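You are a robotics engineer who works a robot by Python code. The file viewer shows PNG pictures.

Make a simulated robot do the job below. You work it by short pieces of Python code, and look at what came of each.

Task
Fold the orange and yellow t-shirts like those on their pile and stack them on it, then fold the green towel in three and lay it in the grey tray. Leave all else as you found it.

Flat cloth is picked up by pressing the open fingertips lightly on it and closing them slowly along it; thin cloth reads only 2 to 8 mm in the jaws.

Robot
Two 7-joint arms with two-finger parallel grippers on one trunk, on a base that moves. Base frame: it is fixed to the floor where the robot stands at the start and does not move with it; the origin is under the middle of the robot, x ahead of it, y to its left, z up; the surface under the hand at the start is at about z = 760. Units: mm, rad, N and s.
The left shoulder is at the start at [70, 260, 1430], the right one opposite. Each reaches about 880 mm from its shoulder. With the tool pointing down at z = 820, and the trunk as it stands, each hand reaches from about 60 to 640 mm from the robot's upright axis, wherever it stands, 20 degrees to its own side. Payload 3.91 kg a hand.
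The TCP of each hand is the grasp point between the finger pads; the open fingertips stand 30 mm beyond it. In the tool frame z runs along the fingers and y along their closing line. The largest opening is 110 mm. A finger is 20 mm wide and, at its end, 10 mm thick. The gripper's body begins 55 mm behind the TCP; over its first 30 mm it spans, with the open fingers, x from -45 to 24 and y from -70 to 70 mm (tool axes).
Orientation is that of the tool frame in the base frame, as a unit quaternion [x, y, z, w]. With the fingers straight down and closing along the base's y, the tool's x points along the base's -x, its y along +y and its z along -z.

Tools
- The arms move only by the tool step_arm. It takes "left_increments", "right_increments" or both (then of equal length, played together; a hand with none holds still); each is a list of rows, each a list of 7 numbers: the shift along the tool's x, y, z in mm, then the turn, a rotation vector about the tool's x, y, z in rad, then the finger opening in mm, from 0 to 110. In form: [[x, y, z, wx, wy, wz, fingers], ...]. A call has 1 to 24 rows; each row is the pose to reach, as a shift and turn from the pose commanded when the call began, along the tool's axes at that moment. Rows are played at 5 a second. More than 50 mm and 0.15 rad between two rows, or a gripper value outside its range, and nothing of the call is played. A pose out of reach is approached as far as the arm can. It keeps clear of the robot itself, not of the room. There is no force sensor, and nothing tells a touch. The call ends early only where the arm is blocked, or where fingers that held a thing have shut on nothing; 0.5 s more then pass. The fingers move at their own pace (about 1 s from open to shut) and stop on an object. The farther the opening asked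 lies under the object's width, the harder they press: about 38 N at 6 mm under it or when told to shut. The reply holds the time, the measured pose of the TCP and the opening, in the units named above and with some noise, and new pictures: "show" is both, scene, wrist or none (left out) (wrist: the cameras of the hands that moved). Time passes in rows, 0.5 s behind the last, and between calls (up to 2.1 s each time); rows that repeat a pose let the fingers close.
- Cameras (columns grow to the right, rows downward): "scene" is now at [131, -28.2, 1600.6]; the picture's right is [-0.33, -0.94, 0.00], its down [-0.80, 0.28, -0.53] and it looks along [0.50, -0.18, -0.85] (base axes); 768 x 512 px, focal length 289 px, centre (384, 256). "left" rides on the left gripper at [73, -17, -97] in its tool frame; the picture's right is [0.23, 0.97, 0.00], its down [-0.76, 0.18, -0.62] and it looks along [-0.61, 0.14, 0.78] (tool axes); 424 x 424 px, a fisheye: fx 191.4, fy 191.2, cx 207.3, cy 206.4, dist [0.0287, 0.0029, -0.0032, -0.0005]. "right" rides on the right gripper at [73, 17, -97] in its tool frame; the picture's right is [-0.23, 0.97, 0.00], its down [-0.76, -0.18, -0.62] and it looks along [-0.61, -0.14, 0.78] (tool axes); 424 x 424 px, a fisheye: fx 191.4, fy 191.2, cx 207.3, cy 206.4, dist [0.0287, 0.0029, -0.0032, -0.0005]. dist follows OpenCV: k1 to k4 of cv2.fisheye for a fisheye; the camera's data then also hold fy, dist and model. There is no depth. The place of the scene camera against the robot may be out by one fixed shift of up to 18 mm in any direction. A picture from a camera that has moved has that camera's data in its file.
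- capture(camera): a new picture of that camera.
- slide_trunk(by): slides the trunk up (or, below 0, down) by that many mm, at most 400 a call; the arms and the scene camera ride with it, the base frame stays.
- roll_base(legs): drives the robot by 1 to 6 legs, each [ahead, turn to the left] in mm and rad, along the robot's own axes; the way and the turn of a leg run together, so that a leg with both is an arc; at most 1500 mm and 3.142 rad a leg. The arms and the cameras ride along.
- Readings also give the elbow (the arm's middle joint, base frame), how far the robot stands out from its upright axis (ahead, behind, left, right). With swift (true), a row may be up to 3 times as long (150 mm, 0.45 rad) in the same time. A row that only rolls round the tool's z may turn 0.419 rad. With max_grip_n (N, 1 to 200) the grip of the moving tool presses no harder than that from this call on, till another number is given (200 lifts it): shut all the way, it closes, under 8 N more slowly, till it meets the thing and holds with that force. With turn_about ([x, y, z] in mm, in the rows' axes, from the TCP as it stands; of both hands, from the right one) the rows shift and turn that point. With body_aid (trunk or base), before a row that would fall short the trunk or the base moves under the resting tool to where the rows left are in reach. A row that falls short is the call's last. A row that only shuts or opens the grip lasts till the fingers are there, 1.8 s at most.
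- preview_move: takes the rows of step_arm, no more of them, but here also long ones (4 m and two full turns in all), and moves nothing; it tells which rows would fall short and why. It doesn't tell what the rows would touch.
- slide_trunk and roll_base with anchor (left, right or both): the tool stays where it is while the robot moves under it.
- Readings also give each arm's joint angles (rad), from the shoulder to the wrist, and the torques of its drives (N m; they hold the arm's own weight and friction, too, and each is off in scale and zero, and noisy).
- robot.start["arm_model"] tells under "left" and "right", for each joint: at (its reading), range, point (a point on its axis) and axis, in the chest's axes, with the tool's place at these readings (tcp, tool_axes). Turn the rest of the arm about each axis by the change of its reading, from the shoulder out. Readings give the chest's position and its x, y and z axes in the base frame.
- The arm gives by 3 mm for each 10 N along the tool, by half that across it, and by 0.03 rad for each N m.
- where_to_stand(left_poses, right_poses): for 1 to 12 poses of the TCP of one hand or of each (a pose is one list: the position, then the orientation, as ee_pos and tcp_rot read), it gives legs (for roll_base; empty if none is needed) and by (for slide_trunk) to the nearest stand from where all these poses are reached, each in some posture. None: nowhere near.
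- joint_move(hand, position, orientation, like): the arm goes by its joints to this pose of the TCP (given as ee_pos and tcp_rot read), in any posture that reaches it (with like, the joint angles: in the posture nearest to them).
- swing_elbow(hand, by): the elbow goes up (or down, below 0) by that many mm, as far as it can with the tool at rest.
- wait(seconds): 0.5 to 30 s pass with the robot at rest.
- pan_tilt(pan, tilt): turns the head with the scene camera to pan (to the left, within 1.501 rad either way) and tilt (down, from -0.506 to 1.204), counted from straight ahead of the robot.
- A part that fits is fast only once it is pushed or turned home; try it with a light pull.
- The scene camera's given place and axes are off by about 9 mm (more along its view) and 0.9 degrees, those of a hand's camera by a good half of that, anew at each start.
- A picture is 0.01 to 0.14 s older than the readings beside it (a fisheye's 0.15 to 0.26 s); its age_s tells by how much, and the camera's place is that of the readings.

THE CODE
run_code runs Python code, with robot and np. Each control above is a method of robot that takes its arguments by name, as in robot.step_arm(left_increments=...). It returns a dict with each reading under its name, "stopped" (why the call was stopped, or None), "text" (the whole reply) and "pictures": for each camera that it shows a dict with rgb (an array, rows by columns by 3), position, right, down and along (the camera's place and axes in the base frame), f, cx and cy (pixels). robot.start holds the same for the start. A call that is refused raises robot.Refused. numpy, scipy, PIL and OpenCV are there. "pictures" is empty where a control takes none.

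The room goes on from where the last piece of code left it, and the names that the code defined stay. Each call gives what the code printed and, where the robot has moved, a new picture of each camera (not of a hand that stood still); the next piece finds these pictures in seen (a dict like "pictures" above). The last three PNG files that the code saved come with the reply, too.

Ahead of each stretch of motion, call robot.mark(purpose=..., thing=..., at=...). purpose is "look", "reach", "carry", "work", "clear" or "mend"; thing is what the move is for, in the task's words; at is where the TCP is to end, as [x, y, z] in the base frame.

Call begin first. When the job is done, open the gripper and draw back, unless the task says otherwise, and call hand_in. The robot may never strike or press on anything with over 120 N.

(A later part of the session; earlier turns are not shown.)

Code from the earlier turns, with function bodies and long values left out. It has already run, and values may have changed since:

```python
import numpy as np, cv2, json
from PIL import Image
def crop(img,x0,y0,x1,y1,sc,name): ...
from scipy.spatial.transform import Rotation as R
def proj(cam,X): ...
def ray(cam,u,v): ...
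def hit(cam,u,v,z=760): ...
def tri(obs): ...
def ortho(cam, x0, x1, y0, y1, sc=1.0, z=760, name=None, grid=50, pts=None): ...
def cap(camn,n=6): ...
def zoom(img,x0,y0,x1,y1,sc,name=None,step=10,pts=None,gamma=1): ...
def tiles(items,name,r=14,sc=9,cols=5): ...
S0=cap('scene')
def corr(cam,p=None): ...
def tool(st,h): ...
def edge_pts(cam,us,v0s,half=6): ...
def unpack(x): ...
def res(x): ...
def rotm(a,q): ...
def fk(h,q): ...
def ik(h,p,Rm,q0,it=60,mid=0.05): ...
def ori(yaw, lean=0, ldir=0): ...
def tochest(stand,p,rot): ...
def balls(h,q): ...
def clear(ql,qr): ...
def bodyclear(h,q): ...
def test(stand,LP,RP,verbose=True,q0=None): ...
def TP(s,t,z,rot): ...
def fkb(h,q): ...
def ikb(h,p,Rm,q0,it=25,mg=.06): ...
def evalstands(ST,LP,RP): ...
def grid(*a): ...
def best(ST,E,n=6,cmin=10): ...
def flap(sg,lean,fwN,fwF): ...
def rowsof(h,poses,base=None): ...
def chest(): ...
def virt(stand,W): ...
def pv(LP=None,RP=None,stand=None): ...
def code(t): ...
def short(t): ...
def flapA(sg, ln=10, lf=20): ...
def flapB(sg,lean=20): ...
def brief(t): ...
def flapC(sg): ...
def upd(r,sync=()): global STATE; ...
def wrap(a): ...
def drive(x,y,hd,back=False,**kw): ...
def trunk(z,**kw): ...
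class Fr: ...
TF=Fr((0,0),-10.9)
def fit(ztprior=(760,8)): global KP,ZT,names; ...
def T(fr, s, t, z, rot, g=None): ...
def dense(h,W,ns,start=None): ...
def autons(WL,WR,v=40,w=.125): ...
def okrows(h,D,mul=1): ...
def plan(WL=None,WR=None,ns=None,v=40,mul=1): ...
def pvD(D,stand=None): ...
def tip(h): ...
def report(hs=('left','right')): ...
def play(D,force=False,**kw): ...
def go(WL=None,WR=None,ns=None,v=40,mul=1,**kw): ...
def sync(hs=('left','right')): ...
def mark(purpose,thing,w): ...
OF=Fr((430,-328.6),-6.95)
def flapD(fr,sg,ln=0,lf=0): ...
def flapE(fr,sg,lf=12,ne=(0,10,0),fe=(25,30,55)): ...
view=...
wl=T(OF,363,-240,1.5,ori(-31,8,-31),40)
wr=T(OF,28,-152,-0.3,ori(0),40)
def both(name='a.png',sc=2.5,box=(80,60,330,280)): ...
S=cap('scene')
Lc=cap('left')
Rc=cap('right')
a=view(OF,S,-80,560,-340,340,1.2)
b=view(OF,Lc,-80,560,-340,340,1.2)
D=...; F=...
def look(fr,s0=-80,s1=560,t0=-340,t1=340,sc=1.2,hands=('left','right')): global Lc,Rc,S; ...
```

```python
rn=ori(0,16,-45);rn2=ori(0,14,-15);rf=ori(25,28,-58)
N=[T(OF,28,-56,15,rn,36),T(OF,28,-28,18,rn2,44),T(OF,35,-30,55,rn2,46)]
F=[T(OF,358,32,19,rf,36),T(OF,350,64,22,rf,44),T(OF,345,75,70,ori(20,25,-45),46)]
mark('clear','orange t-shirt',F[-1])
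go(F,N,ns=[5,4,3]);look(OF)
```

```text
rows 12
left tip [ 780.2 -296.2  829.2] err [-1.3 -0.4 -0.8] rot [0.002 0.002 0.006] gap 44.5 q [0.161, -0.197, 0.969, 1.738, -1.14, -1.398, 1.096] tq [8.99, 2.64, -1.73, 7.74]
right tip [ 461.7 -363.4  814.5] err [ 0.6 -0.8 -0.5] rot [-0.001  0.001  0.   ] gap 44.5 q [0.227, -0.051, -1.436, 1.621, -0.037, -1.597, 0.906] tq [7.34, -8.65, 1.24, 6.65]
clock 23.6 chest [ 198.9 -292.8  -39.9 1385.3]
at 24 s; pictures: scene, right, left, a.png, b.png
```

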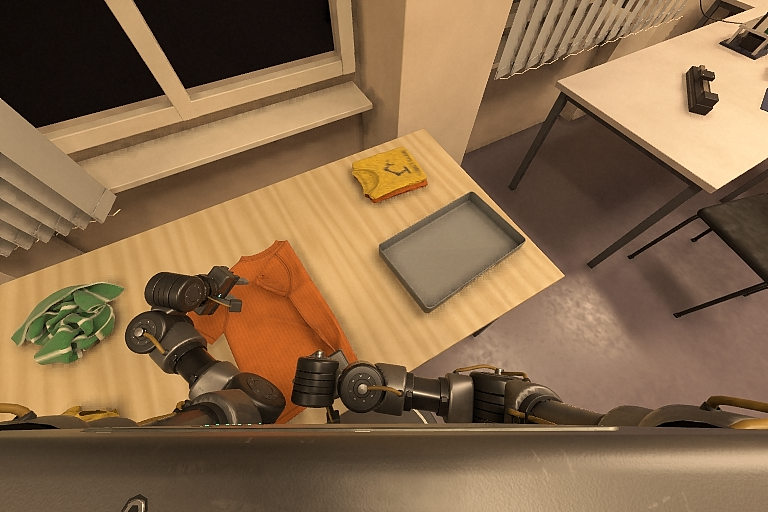

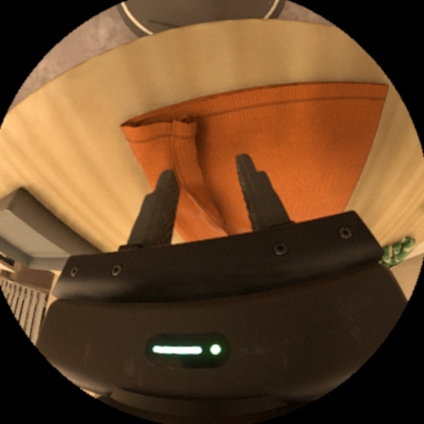

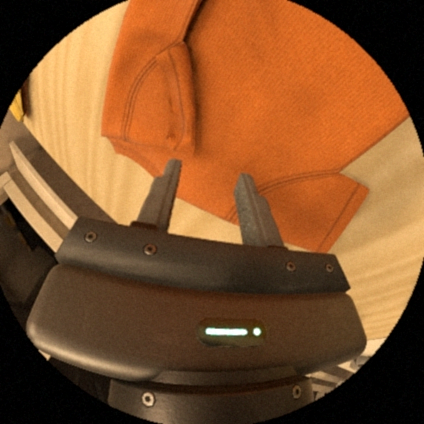

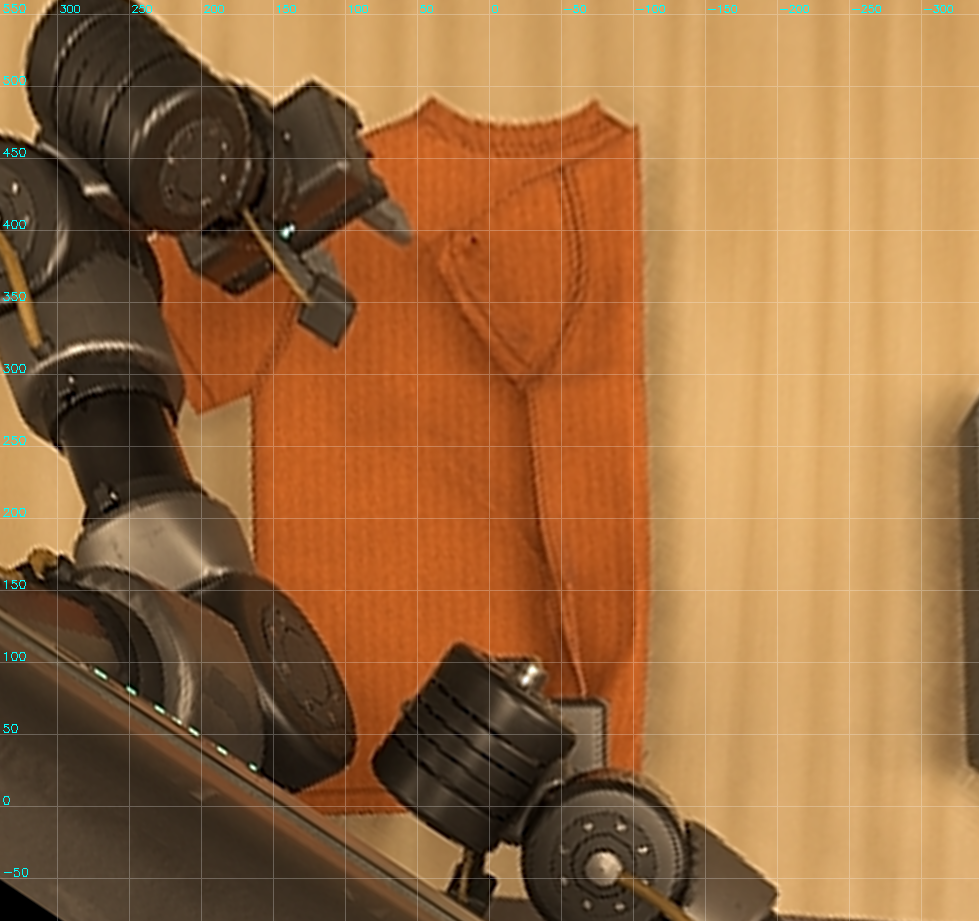

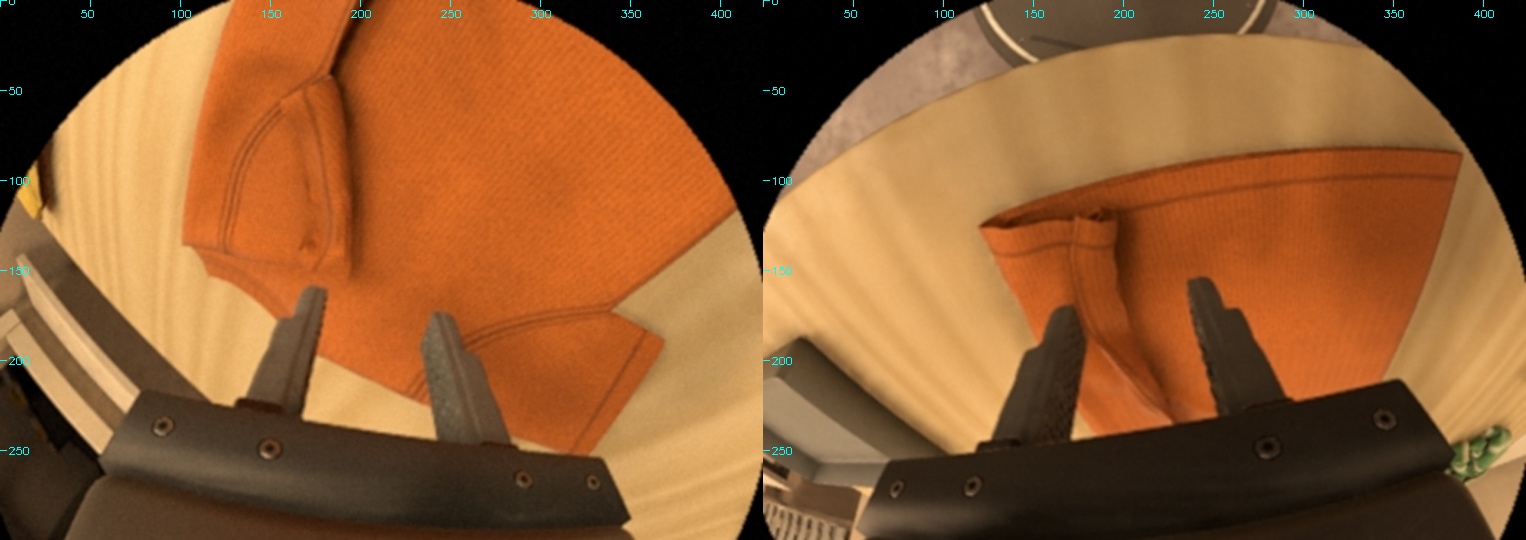

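```python
OF2=Fr(OF.p(-3,-21)[:2],OF.a+0.6)
c_=chest();st2=(c_[0],c_[1],OF.a+32,c_[3])
def flapF(fr,sg,lf=8):
    N=[T(fr,28,sg*173,25,ori(0)),T(fr,28,sg*173,0,ori(0)),T(fr,28,sg*102,62,ori(0,8,sg*30)),T(fr,28,sg*40,12,ori(0,14,sg*25)),T(fr,28,sg*22,18,ori(0,14,sg*10)),T(fr,35,sg*25,55,ori(0,14,0))]
    rf=ori(-sg*25,32,sg*62)
    F=[T(fr,355,sg*259,25,ori(sg*31,lf,sg*31)),T(fr,355,sg*259,0,ori(sg*31,lf,sg*31)),T(fr,358,sg*102,140,ori(0,25,sg*45)),T(fr,358,-sg*50,14,rf),T(fr,350,-sg*70,20,rf),T(fr,345,-sg*75,60,ori(-sg*20,25,sg*45))]
    return N,F
for hd in (27,30,33):
    st2=(c_[0],c_[1],OF.a+hd,c_[3])
    N,F=flapF(OF2,1)
    hl=T(OF2,40,173,95,ori(0,8,0),34);hr=T(OF2,345,255,95,ori(31,12,31),34)
    W=virt(st2,[hl]+N),virt(st2,[hr]+F)
    print(hd,brief(pvD(plan(*W))))
```

```text
27 right row 13, 18 (row 13: the arm is stretched; short by 7.0 mm and 0.0 rad
30 left row 19, 20 (row 19: the arm would meet the other arm; short by 12.0 mm and 0.017 rad
33 left row 10, 21, 22 (row 10: the arm would meet the robot's body; short by 23.0 mm and 0.175 rad | right row 19, 20, 21 (row 19: the arm would meet the robot's body; short by 53.0 mm and 0.14 rad
at 24 s; pictures: scene
```

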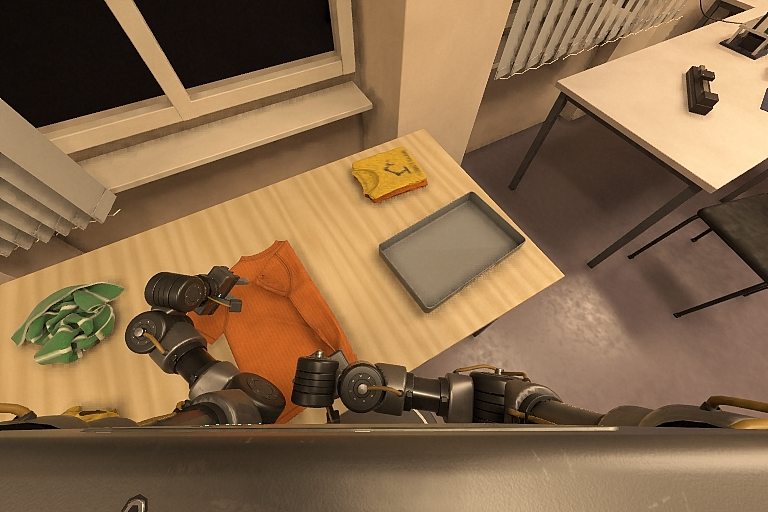

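```python
def flapF(fr,sg,lf=8,sh=10):
    N=[T(fr,28,sg*173,25,ori(0)),T(fr,28,sg*173,0,ori(0)),T(fr,28,sg*(92+sh),62,ori(0,8,sg*30)),T(fr,28,sg*(32+sh),12,ori(0,12,sg*15)),T(fr,28,sg*(15+sh),18,ori(0,12,0)),T(fr,35,sg*35,55,ori(0,12,0))]
    rf=ori(-sg*25,28,sg*50)
    F=[T(fr,355,sg*259,25,ori(sg*31,lf,sg*31)),T(fr,355,sg*259,0,ori(sg*31,lf,sg*31)),T(fr,358,sg*(92+sh),140,ori(0,25,sg*35)),T(fr,358,-sg*(60-sh),14,rf),T(fr,355,-sg*65,20,rf),T(fr,360,-sg*70,60,ori(-sg*20,25,sg*35))]
    return N,F
for hd in (25,26.5,28,29.5,31):
  for lf in (8,13):
    st2=(c_[0],c_[1],OF.a+hd,c_[3])
    N,F=flapF(OF2,1,lf)
    hl=T(OF2,40,173,90,ori(0,12,0),34);hr=T(OF2,345,255,90,ori(31,15,31),34)
    W=virt(st2,[hl]+N),virt(st2,[hr]+F)
    print(hd,lf,brief(pvD(plan(*W))))
```

```text
25 8 right row 13 (row 13: the arm is stretched; short by 16.0 mm and 0.017 rad
25 13 left row 22, 23 (row 22: the arm would meet the other arm; short by 4.0 mm and 0.0 rad
26.5 8 right row 13 (row 13: the arm is stretched; short by 9.0 mm and 0.0 rad
26.5 13 left row 21 (row 21: the arm would meet the other arm; short by 10.0 mm and 0.017 rad
28 8 left row 21 (row 21: the arm would meet the other arm; short by 23.0 mm and 0.017 rad
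28 13 left row 21 (row 21: the arm would meet the other arm; short by 23.0 mm and 0.017 rad
29.5 8 left row 21 (row 21: the arm would meet the other arm; short by 23.0 mm and 0.017 rad
29.5 13 left row 21 (row 21: the arm would meet the other arm; short by 23.0 mm and 0.017 rad
31 8 left row 21 (row 21: the arm would meet the other arm; short by 23.0 mm and 0.017 rad
31 13 left row 21 (row 21: the arm would meet the other arm; short by 23.0 mm and 0.017 rad
at 24 s; pictures: scene
```

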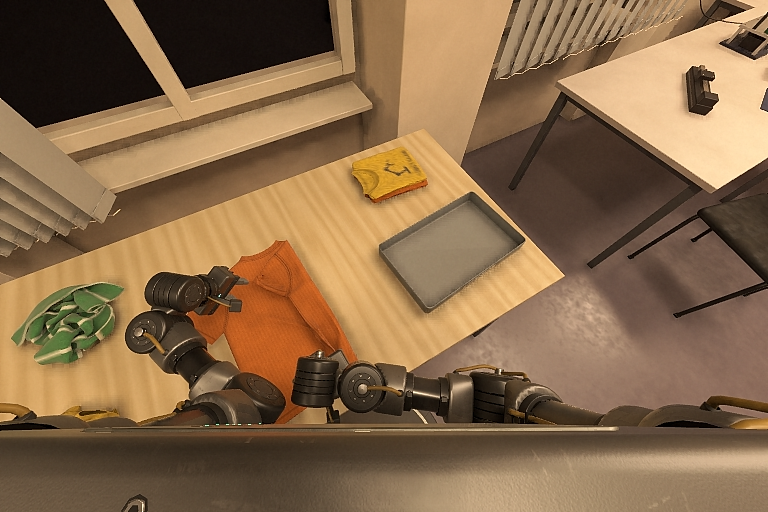

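```python
st2=(c_[0],c_[1],OF.a+26,c_[3])
hl=T(OF2,36,173,85,ori(0,8,0),34);hr=T(OF2,345,255,85,ori(31,15,31),34)
a=virt(st2,[hl])[0];b=virt(st2,[hr])[0]
mark('reach','orange t-shirt',T(OF2,355,259,0,ori(31,13,31)))
if go([(*a,34)],[(*b,34)],ns=[10]):
    drive(c_[0],c_[1],st2[2]);report();look(OF2)
```

```text
rows 11
left tip [ 438.3 -477.   845. ] err [-0.9 -1.4 -0. ] rot [-0.    -0.003  0.003] gap 34.5 q [0.965, 0.021, -1.847, 1.833, -1.442, -0.798, 2.978] tq [14.51, -2.21, 6.12, 5.2]
right tip [ 642.3 -723.3  843.5] err [-0.  -1.1 -1.5] rot [-0.002  0.01  -0.004] gap 34.5 q [0.546, -0.136, -0.464, 1.051, -0.131, -1.361, 0.517] tq [18.68, -5.15, 0.84, 7.33]
clock 28.0 chest [ 198.6 -293.3  -39.9 1384.3]
[[0.0, 1.0293746388187235]] -> [ 199.2 -292.8   19.6 1384.3]
left tip [ 479.3 -179.3  845.2] err [0. 0. 0.] rot [0. 0. 0.] gap 34.5 q [0.965, 0.021, -1.847, 1.834, -1.442, -0.798, 2.978] tq [14.81, -3.77, 6.01, 4.52]
right tip [ 795. -128.  844.] err [0. 0. 0.] rot [0. 0. 0.] gap 34.5 q [0.548, -0.138, -0.466, 1.049, -0.129, -1.361, 0.517] tq [18.4, -4.78, 1.02, 7.9]
clock 31.1 chest [ 199.2 -292.8   19.6 1384.3]
at 31 s; pictures: scene, right, left, a.png, b.png
```

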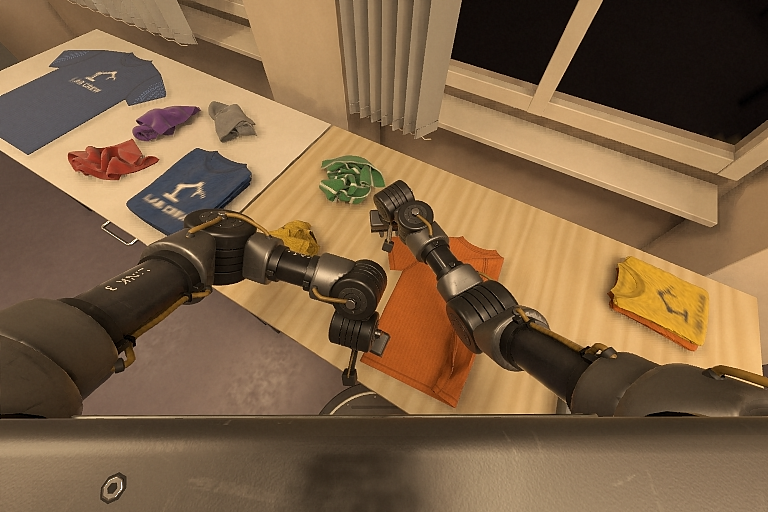

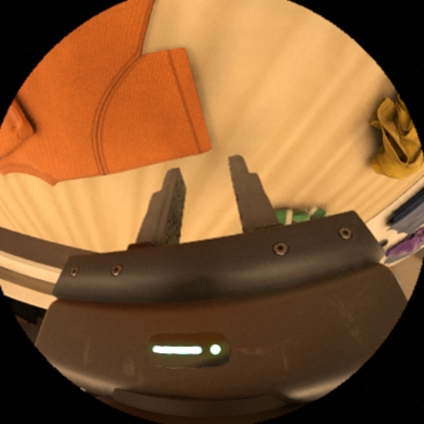

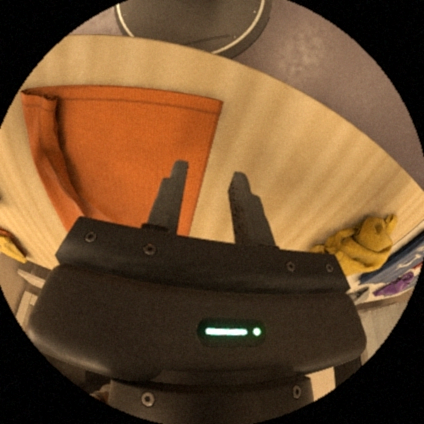

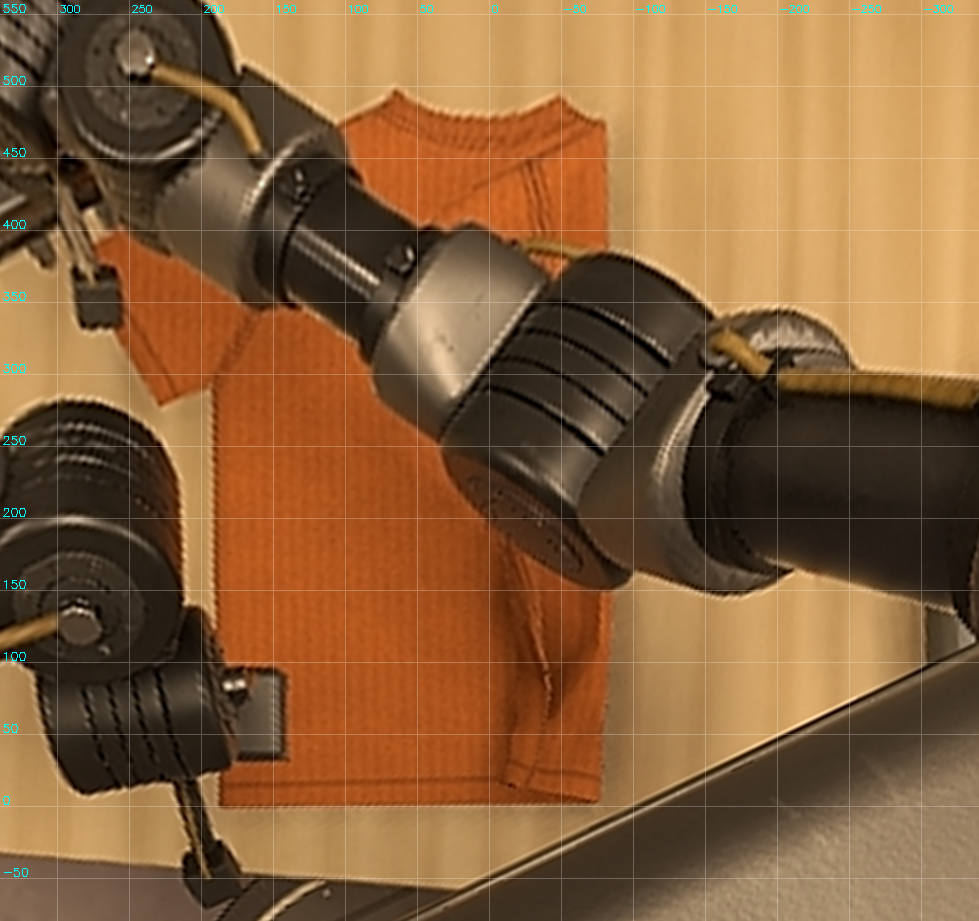

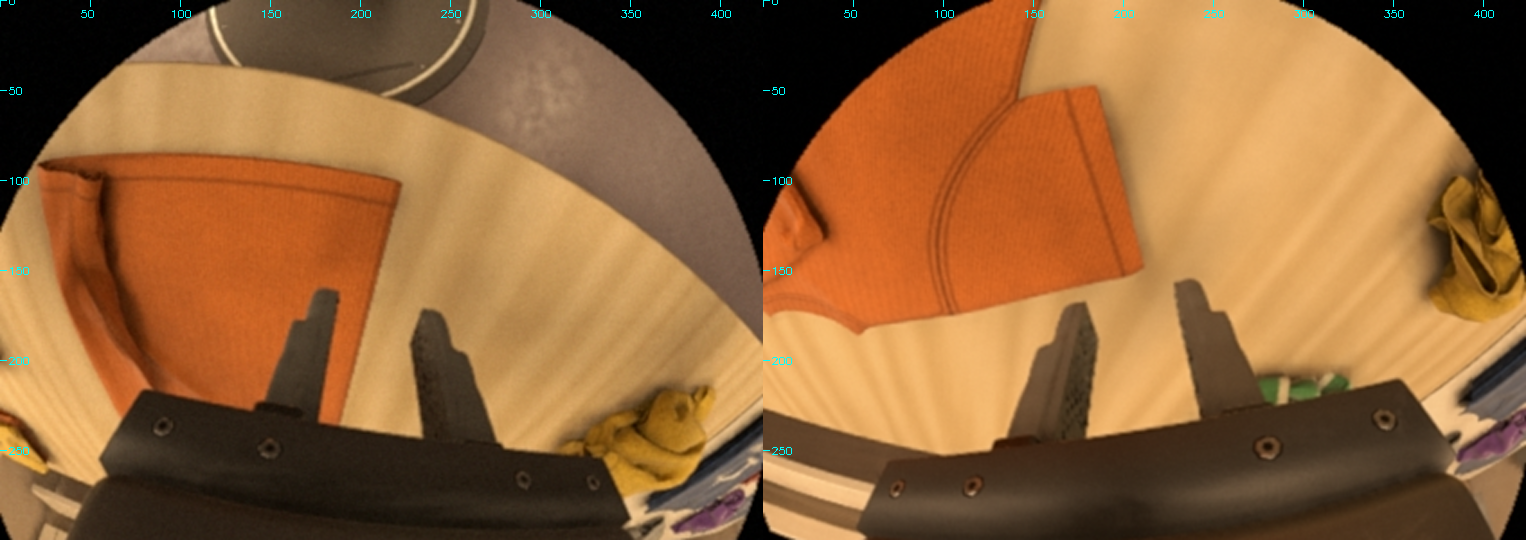

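```python
a=view(OF2,Rc,250,520,30,320,2.2,grid=20);b=view(OF2,Lc,-60,210,-110,220,2.2,grid=20)
Image.fromarray(np.hstack([a,b])).save('a.png')
for lf in (8,13):
    N,F=flapF(OF2,1,lf);print(brief(pvD(plan(N,F))))
```

```text
left row 9, 10, 14, 15, 16, 17, 18 (row 9: joint 5, 7 at its end (1 is at the shoulder); short by 8.0 mm and 0.017 rad | right row 3 (row 3: the arm is stretched; short by 7.0 mm and 0.0 rad
left row 9, 10, 14 (row 9: joint 5, 7 at its end (1 is at the shoulder); short by 8.0 mm and 0.017 rad
at 31 s; pictures: scene, a.png
```

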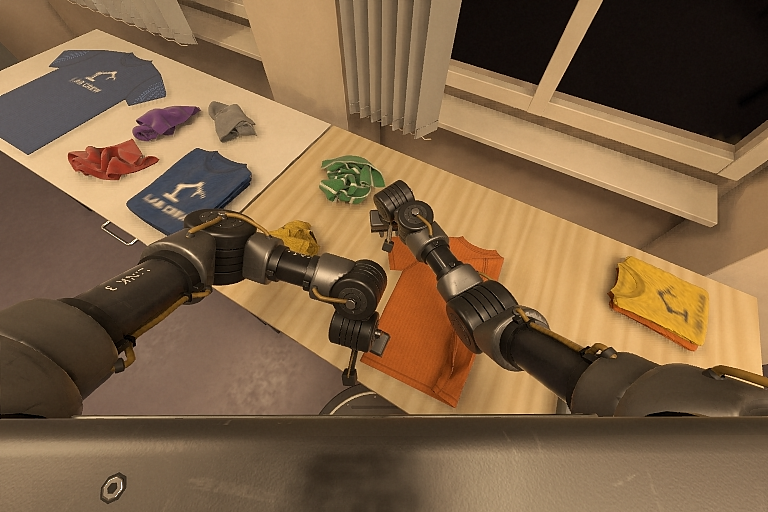

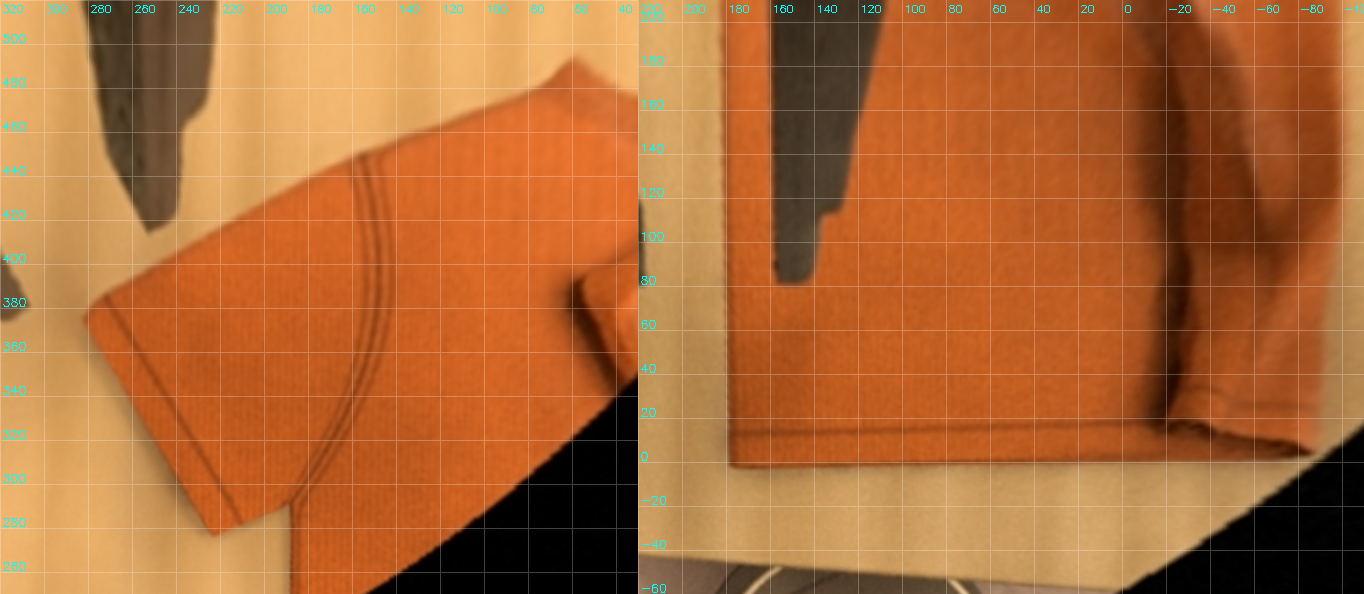

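```python
def roll(r_,deg): return r_*R.from_euler('x',deg,degrees=True)
# outer finger is tool +y here; lower it a little
rl_=roll(ori(0),1.5);rr_=roll(ori(31,12,31),1.5)
print(rl_.apply([0,1,0]),rr_.apply([0,1,0]))
wl=T(OF2,22,171,-0.8,rl_,32);wr=T(OF2,348,256.5,1.5,rr_,32)
up=lambda w,d:(w[0]+[0,0,d],*w[1:])
go([up(wl,12),wl,wl,(*wl[:2],0),(*wl[:2],0)],[up(wr,12),wr,wr,(*wr[:2],0),(*wr[:2],0)],ns=[4,2,1,6,1]);both('c.png');look(OF2)
```

```text
[ 0.          0.99965732 -0.02617695] [-0.51019646  0.85967666 -0.02560492]
rows 14
left tip [ 465.  -182.6  762.2] err [-0.2 -0.8  3. ] rot [-0.008 -0.001  0.001] gap 2.3 q [0.878, 0.033, -1.925, 1.534, -1.122, -0.66, 2.581] tq [13.04, -1.06, 4.15, 2.16]
right tip [ 798.1 -132.9  763.5] err [-0.6 -0.2  2. ] rot [-0.003  0.001 -0.002] gap 2.2 q [0.672, -0.204, -0.483, 0.534, -0.075, -1.038, 0.499] tq [18.43, -5.43, 0.68, 5.4]
clock 36.2 chest [ 198.  -292.7   19.6 1384.1]
at 36 s; pictures: scene, right, left, c.png, a.png, b.png
```

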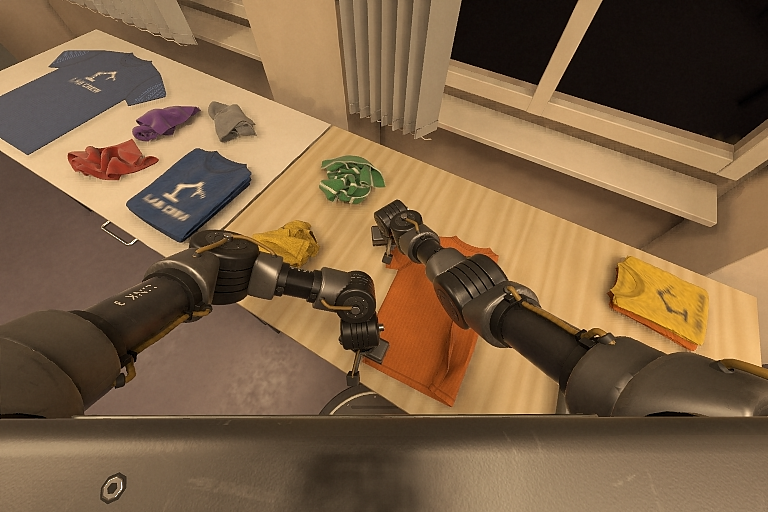

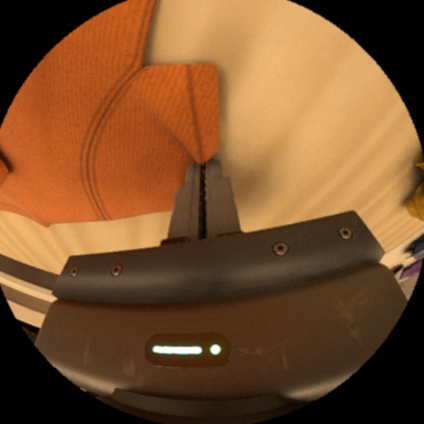

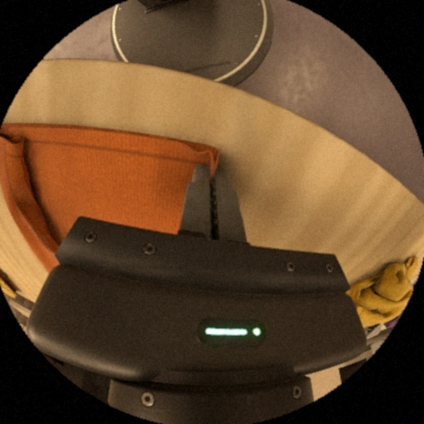

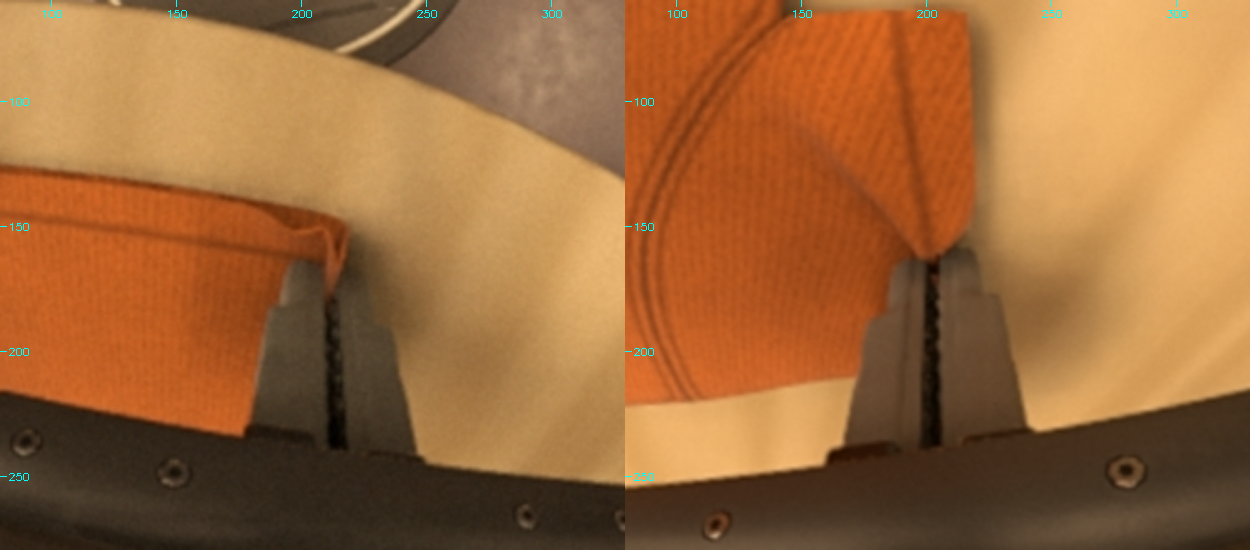

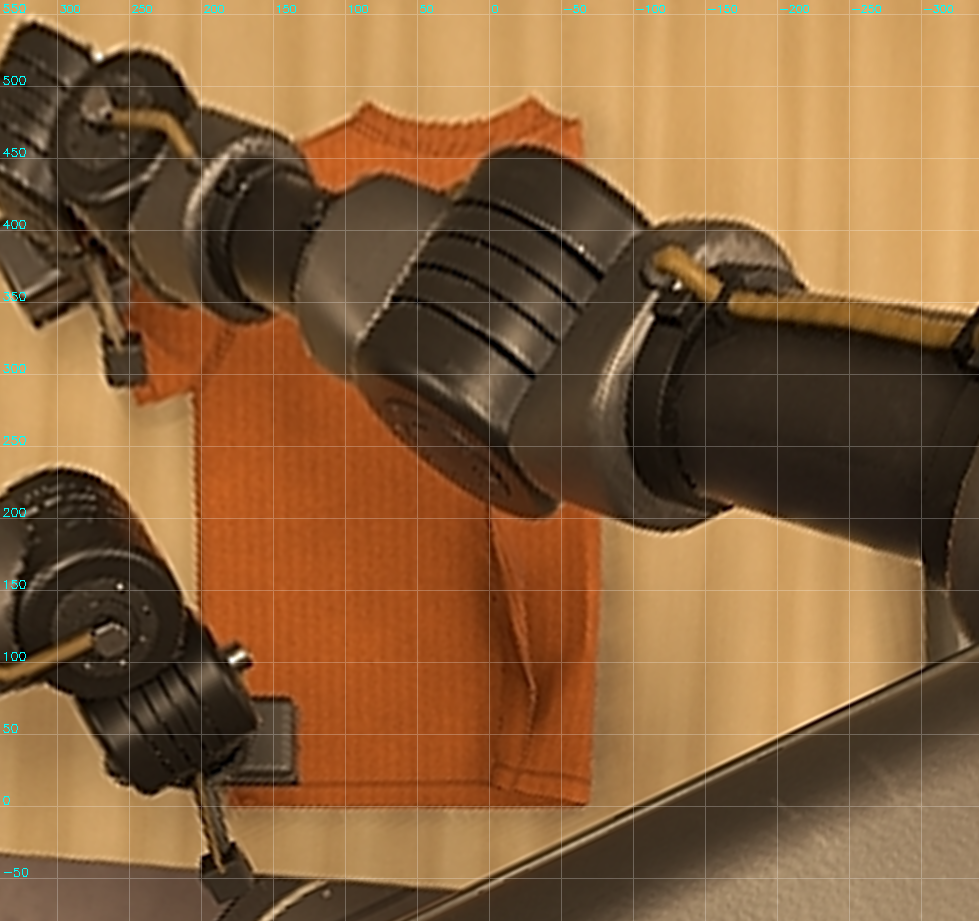

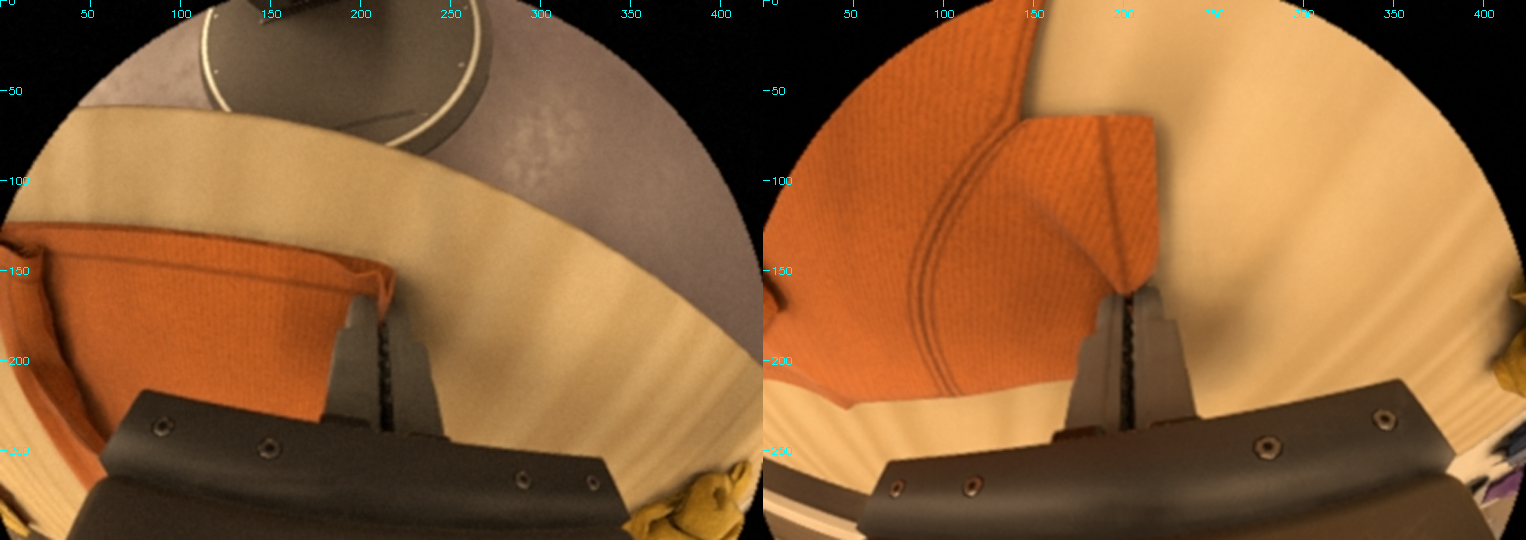

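```python
for ne,fe in (((20,60),(32,62)),((12,50),(32,55)),((12,15),(32,55)),((12,0),(28,50)),((8,-30),(28,50)),((0,0),(28,50))):
    N=[T(OF2,22,153,36,ori(0,ne[0]*.2,ne[1])),T(OF2,22,110,58,ori(0,ne[0]*.5,ne[1])),T(OF2,22,72,40,ori(0,ne[0]*.8,ne[1])),T(OF2,22,50,15,ori(0,ne[0],ne[1]))]
    F=[T(OF2,349,208,82,ori(18,18,35)),T(OF2,350,116,132,ori(0,25,42)),T(OF2,350,28,86,ori(-14,fe[0]-2,fe[1]-8)),T(OF2,350,-22,17,ori(-27,fe[0],fe[1]))]
    D=plan(N,F,ns=[4,4,4,4]);t=pvD(D);print(ne,brief(t))
    if 'every row' in t: break
mark('work','orange t-shirt',F[-1]);play(D);look(OF2)
```

```text
(20, 60) left row 7, 8, 9, 10, 11, 12, 13, 14, 15, 16 (row 7: joint 5, 7 at its end (1 is at the shoulder); short by 12.0 mm and 0.017 rad
(12, 50) left row 9, 10, 11, 12 (row 9: joint 5, 7 at its end (1 is at the shoulder); short by 11.0 mm and 0.017 rad
(12, 15) left row 12, 13 (row 12: the arm would meet the other arm; short by 6.0 mm and 0.017 rad
(12, 0) every row is in reach
rows 16
left tip [ 452.4 -302.   775.1] err [ 0.6 -0.1  0.2] rot [-0.002  0.003  0.002] gap 2.3 q [0.756, -0.244, -1.976, 1.443, -1.197, -0.951, 2.793] tq [11.7, -8.68, 5.56, 5.39]
right tip [ 769.4 -409.9  776.9] err [-0.6 -0.2 -0.1] rot [-0.001 -0.002 -0.002] gap 2.1 q [0.066, -0.031, 0.475, 1.496, -0.763, -1.101, 1.203] tq [10.64, 2.95, -0.39, 7.08]
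clock 40.6 chest [ 199.  -292.2   19.6 1384. ]
at 41 s; pictures: scene, right, left, a.png, b.png
```

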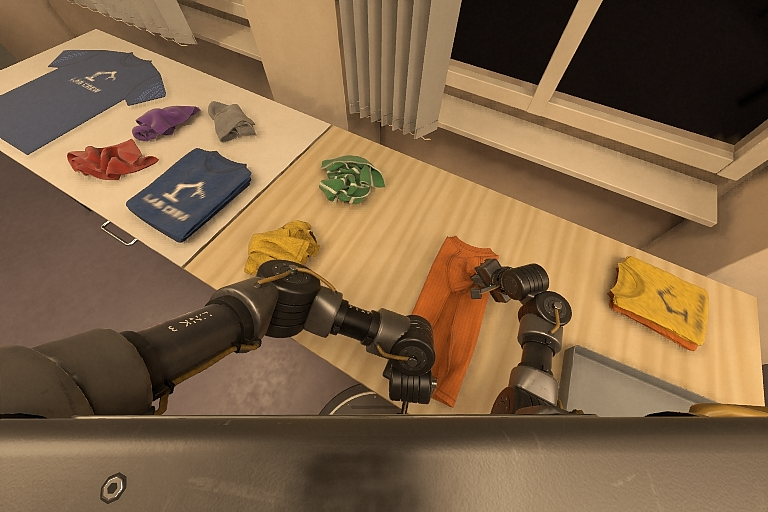

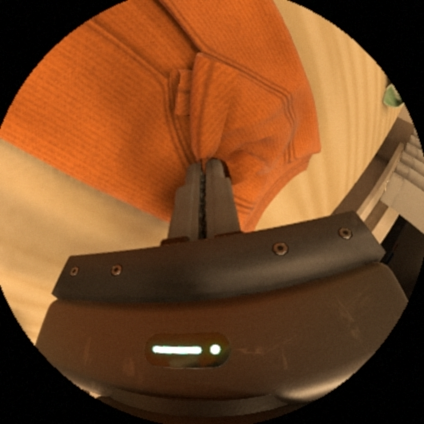

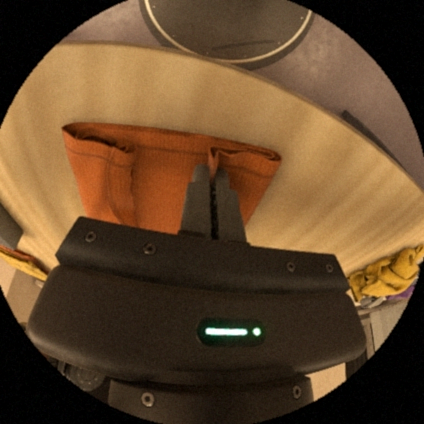

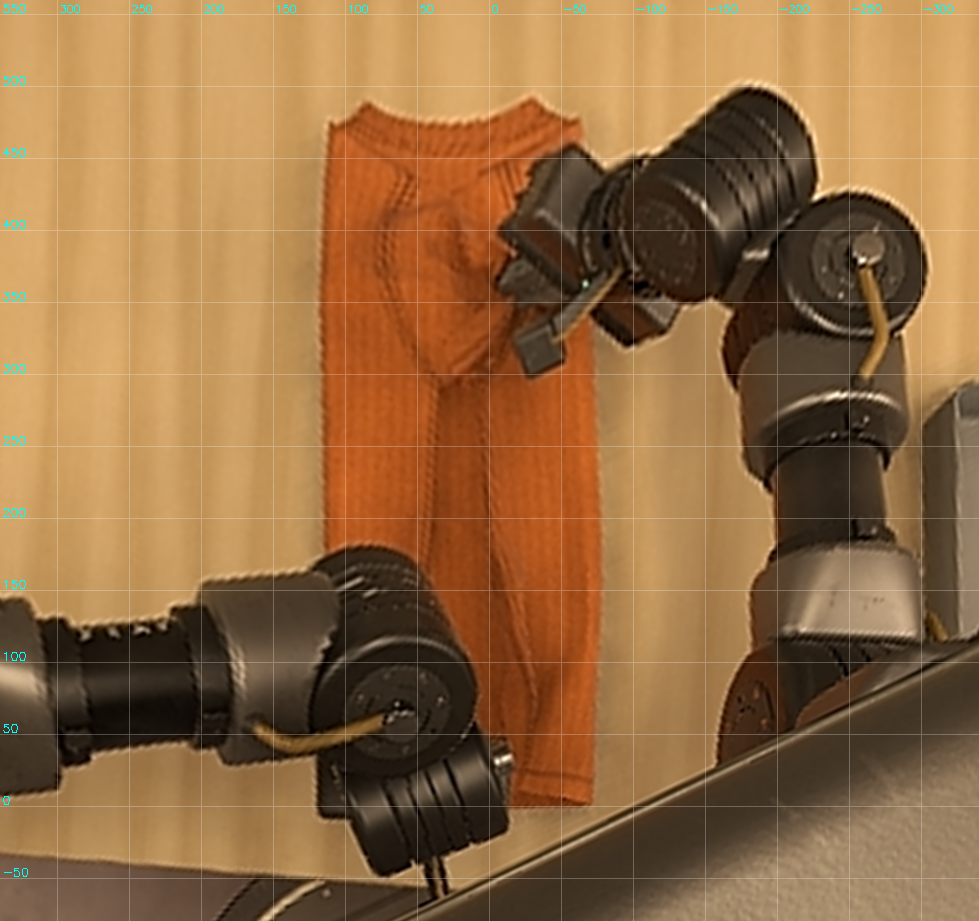

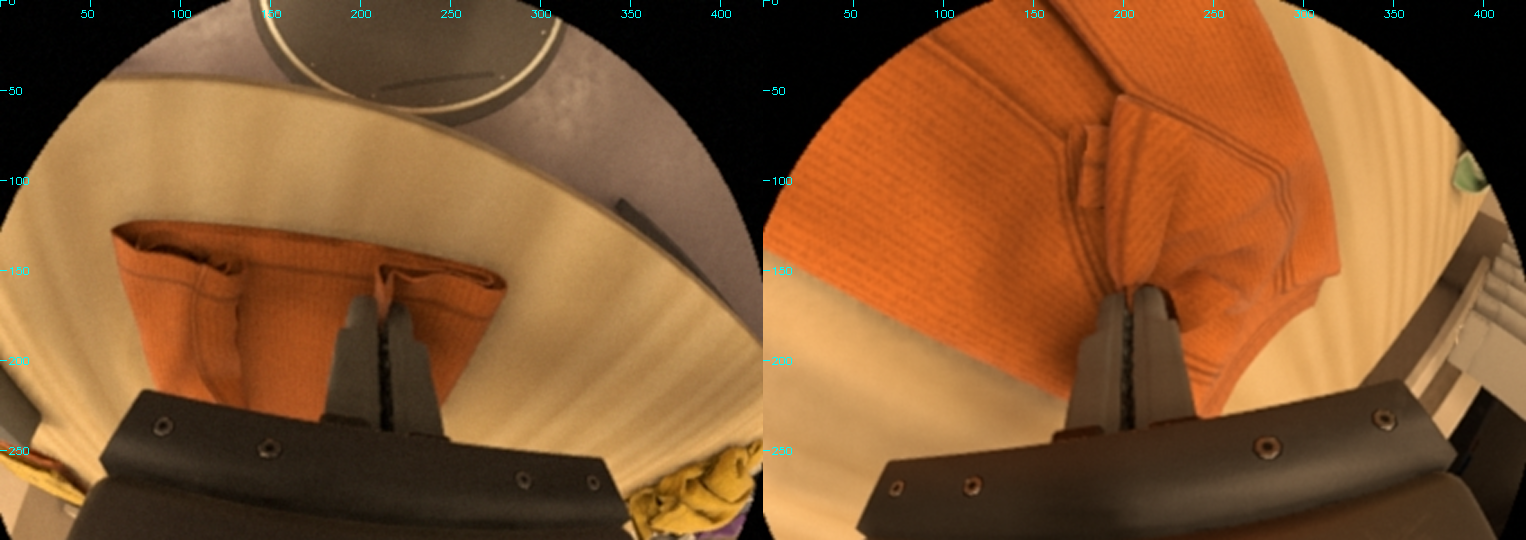

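```python
rn=ori(0,12,-10);rf=ori(-27,26,46)
N=[T(OF2,22,37,15,rn,30),T(OF2,22,22,20,rn,36),T(OF2,30,40,60,rn,40)]
F=[T(OF2,343,-36,22,rf,32),T(OF2,338,-58,26,rf,38),T(OF2,355,-70,75,ori(-20,22,30),40)]
mark('clear','orange t-shirt',F[-1])
go(N,F,ns=[4,3,3]);look(OF2)
```

```text
rows 10
left tip [ 458.9 -312.6  820.1] err [0.3 0.1 0.2] rot [-0.002  0.002 -0.002] gap 40.3 q [0.726, -0.234, -1.787, 1.538, -1.443, -1.009, 2.88] tq [10.75, -8.82, 5.76, 5.79]
right tip [ 769.4 -457.   835.1] err [-0.2  1.1  0.1] rot [-0.004  0.001 -0.005] gap 39.0 q [0.077, -0.016, 0.503, 1.717, -0.913, -1.379, 1.225] tq [11.08, 4.0, -0.55, 6.9]
clock 43.7 chest [ 198.9 -292.7   19.6 1384.4]
at 44 s; pictures: scene, right, left, a.png, b.png
```

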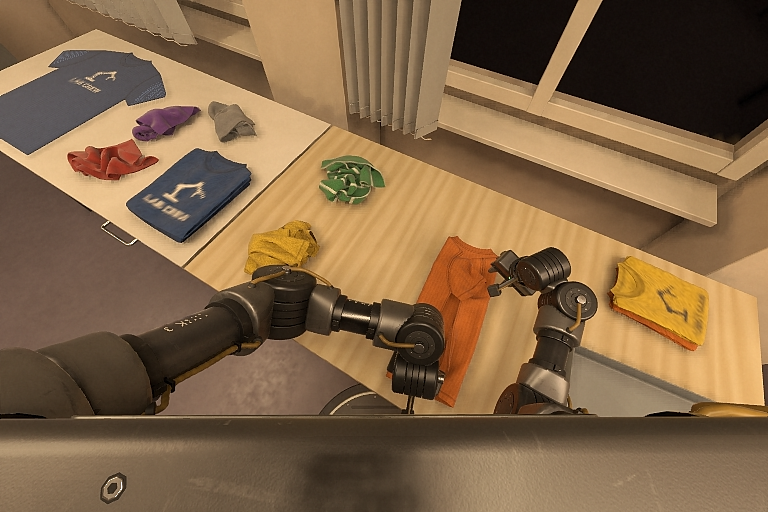

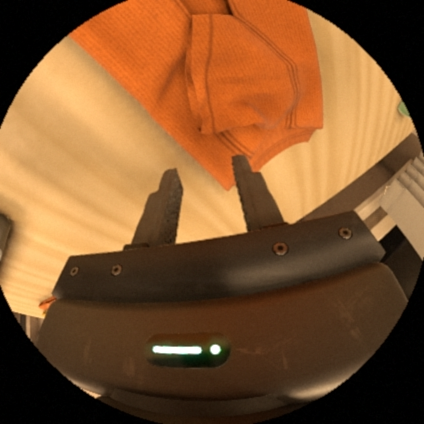

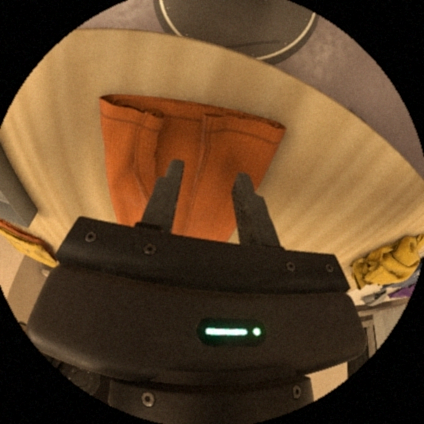

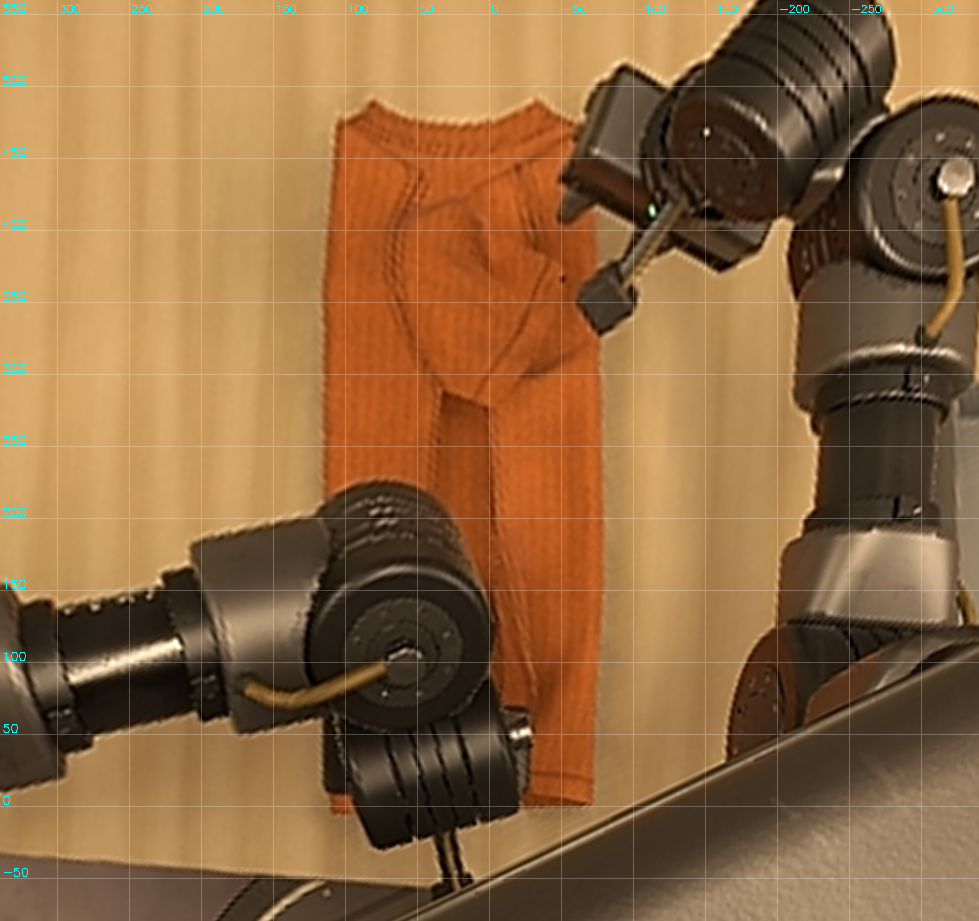

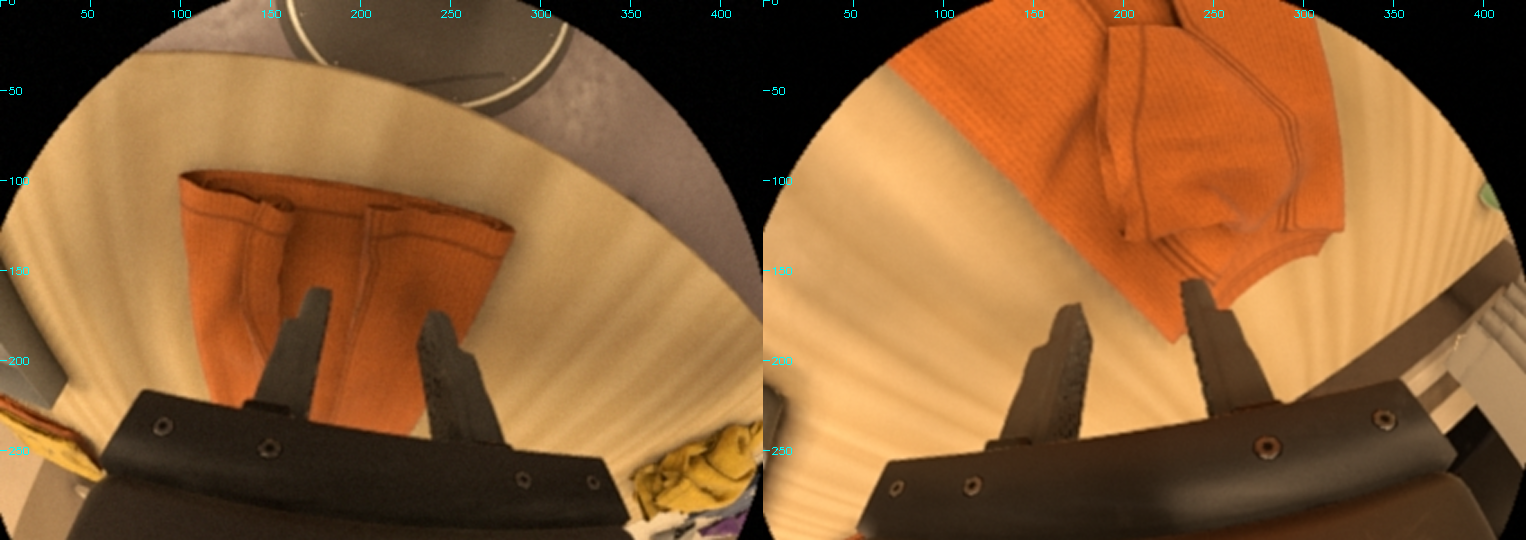

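```python
OF3=Fr(OF2.p(0,12)[:2],OF2.a+0.5)
print(OF3.inv(chest()[:2]),TF.inv(chest()[:2]))
print('leg',TF.inv(hit(corr(S0),538,337,0)),TF.inv(hit(corr(S0),543,340,0)))
def half(fr,sp=12):
    out=[]
    for sg in (1,-1):
        y=-90*sg
        def o(f,sp=sp): return R.from_euler('y',-f,degrees=True)*ori(y,sp,-90*sg)
        out.append([T(fr,470,sg*75,50,o(0)),T(fr,470,sg*75,0,o(0)),T(fr,365,sg*75,175,o(25))])
    return out
for s0 in (-100,-130,-160):
  for z in (1384,1340):
    p=OF3.p(s0,0);L_,R_=half(OF3);sd=(p[0],p[1],OF3.a,z)
    print(s0,z,brief(pvD(plan(virt(sd,L_),virt(sd,R_)))))
PF=Fr((882,-918),77.5) # pile: s toward the collar, t toward the robot
print(TF.inv(PF.p(0,0)))
```

```text
[-230.25767692   21.09729071    0.        ] [ 250.65982412 -249.8082316     0.        ]
leg [ 472.38765381 -973.25147104    0.        ] [ 452.21808327 -993.98778256    0.        ]
-100 1384 every row is in reach
-100 1340 every row is in reach
-130 1384 every row is in reach
-130 1340 every row is in reach
-160 1384 left row 15, 16, 17 (row 15: joint 3 at its end (1 is at the shoulder); short by 23.0 mm and 0.0 rad | right row 15, 16 (row 15: the arm is stretched; short by 5.0 mm and 0.0 rad
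-160 1340 every row is in reach
[1039.67720126 -734.65591754    0.        ]
at 44 s; pictures: scene
```

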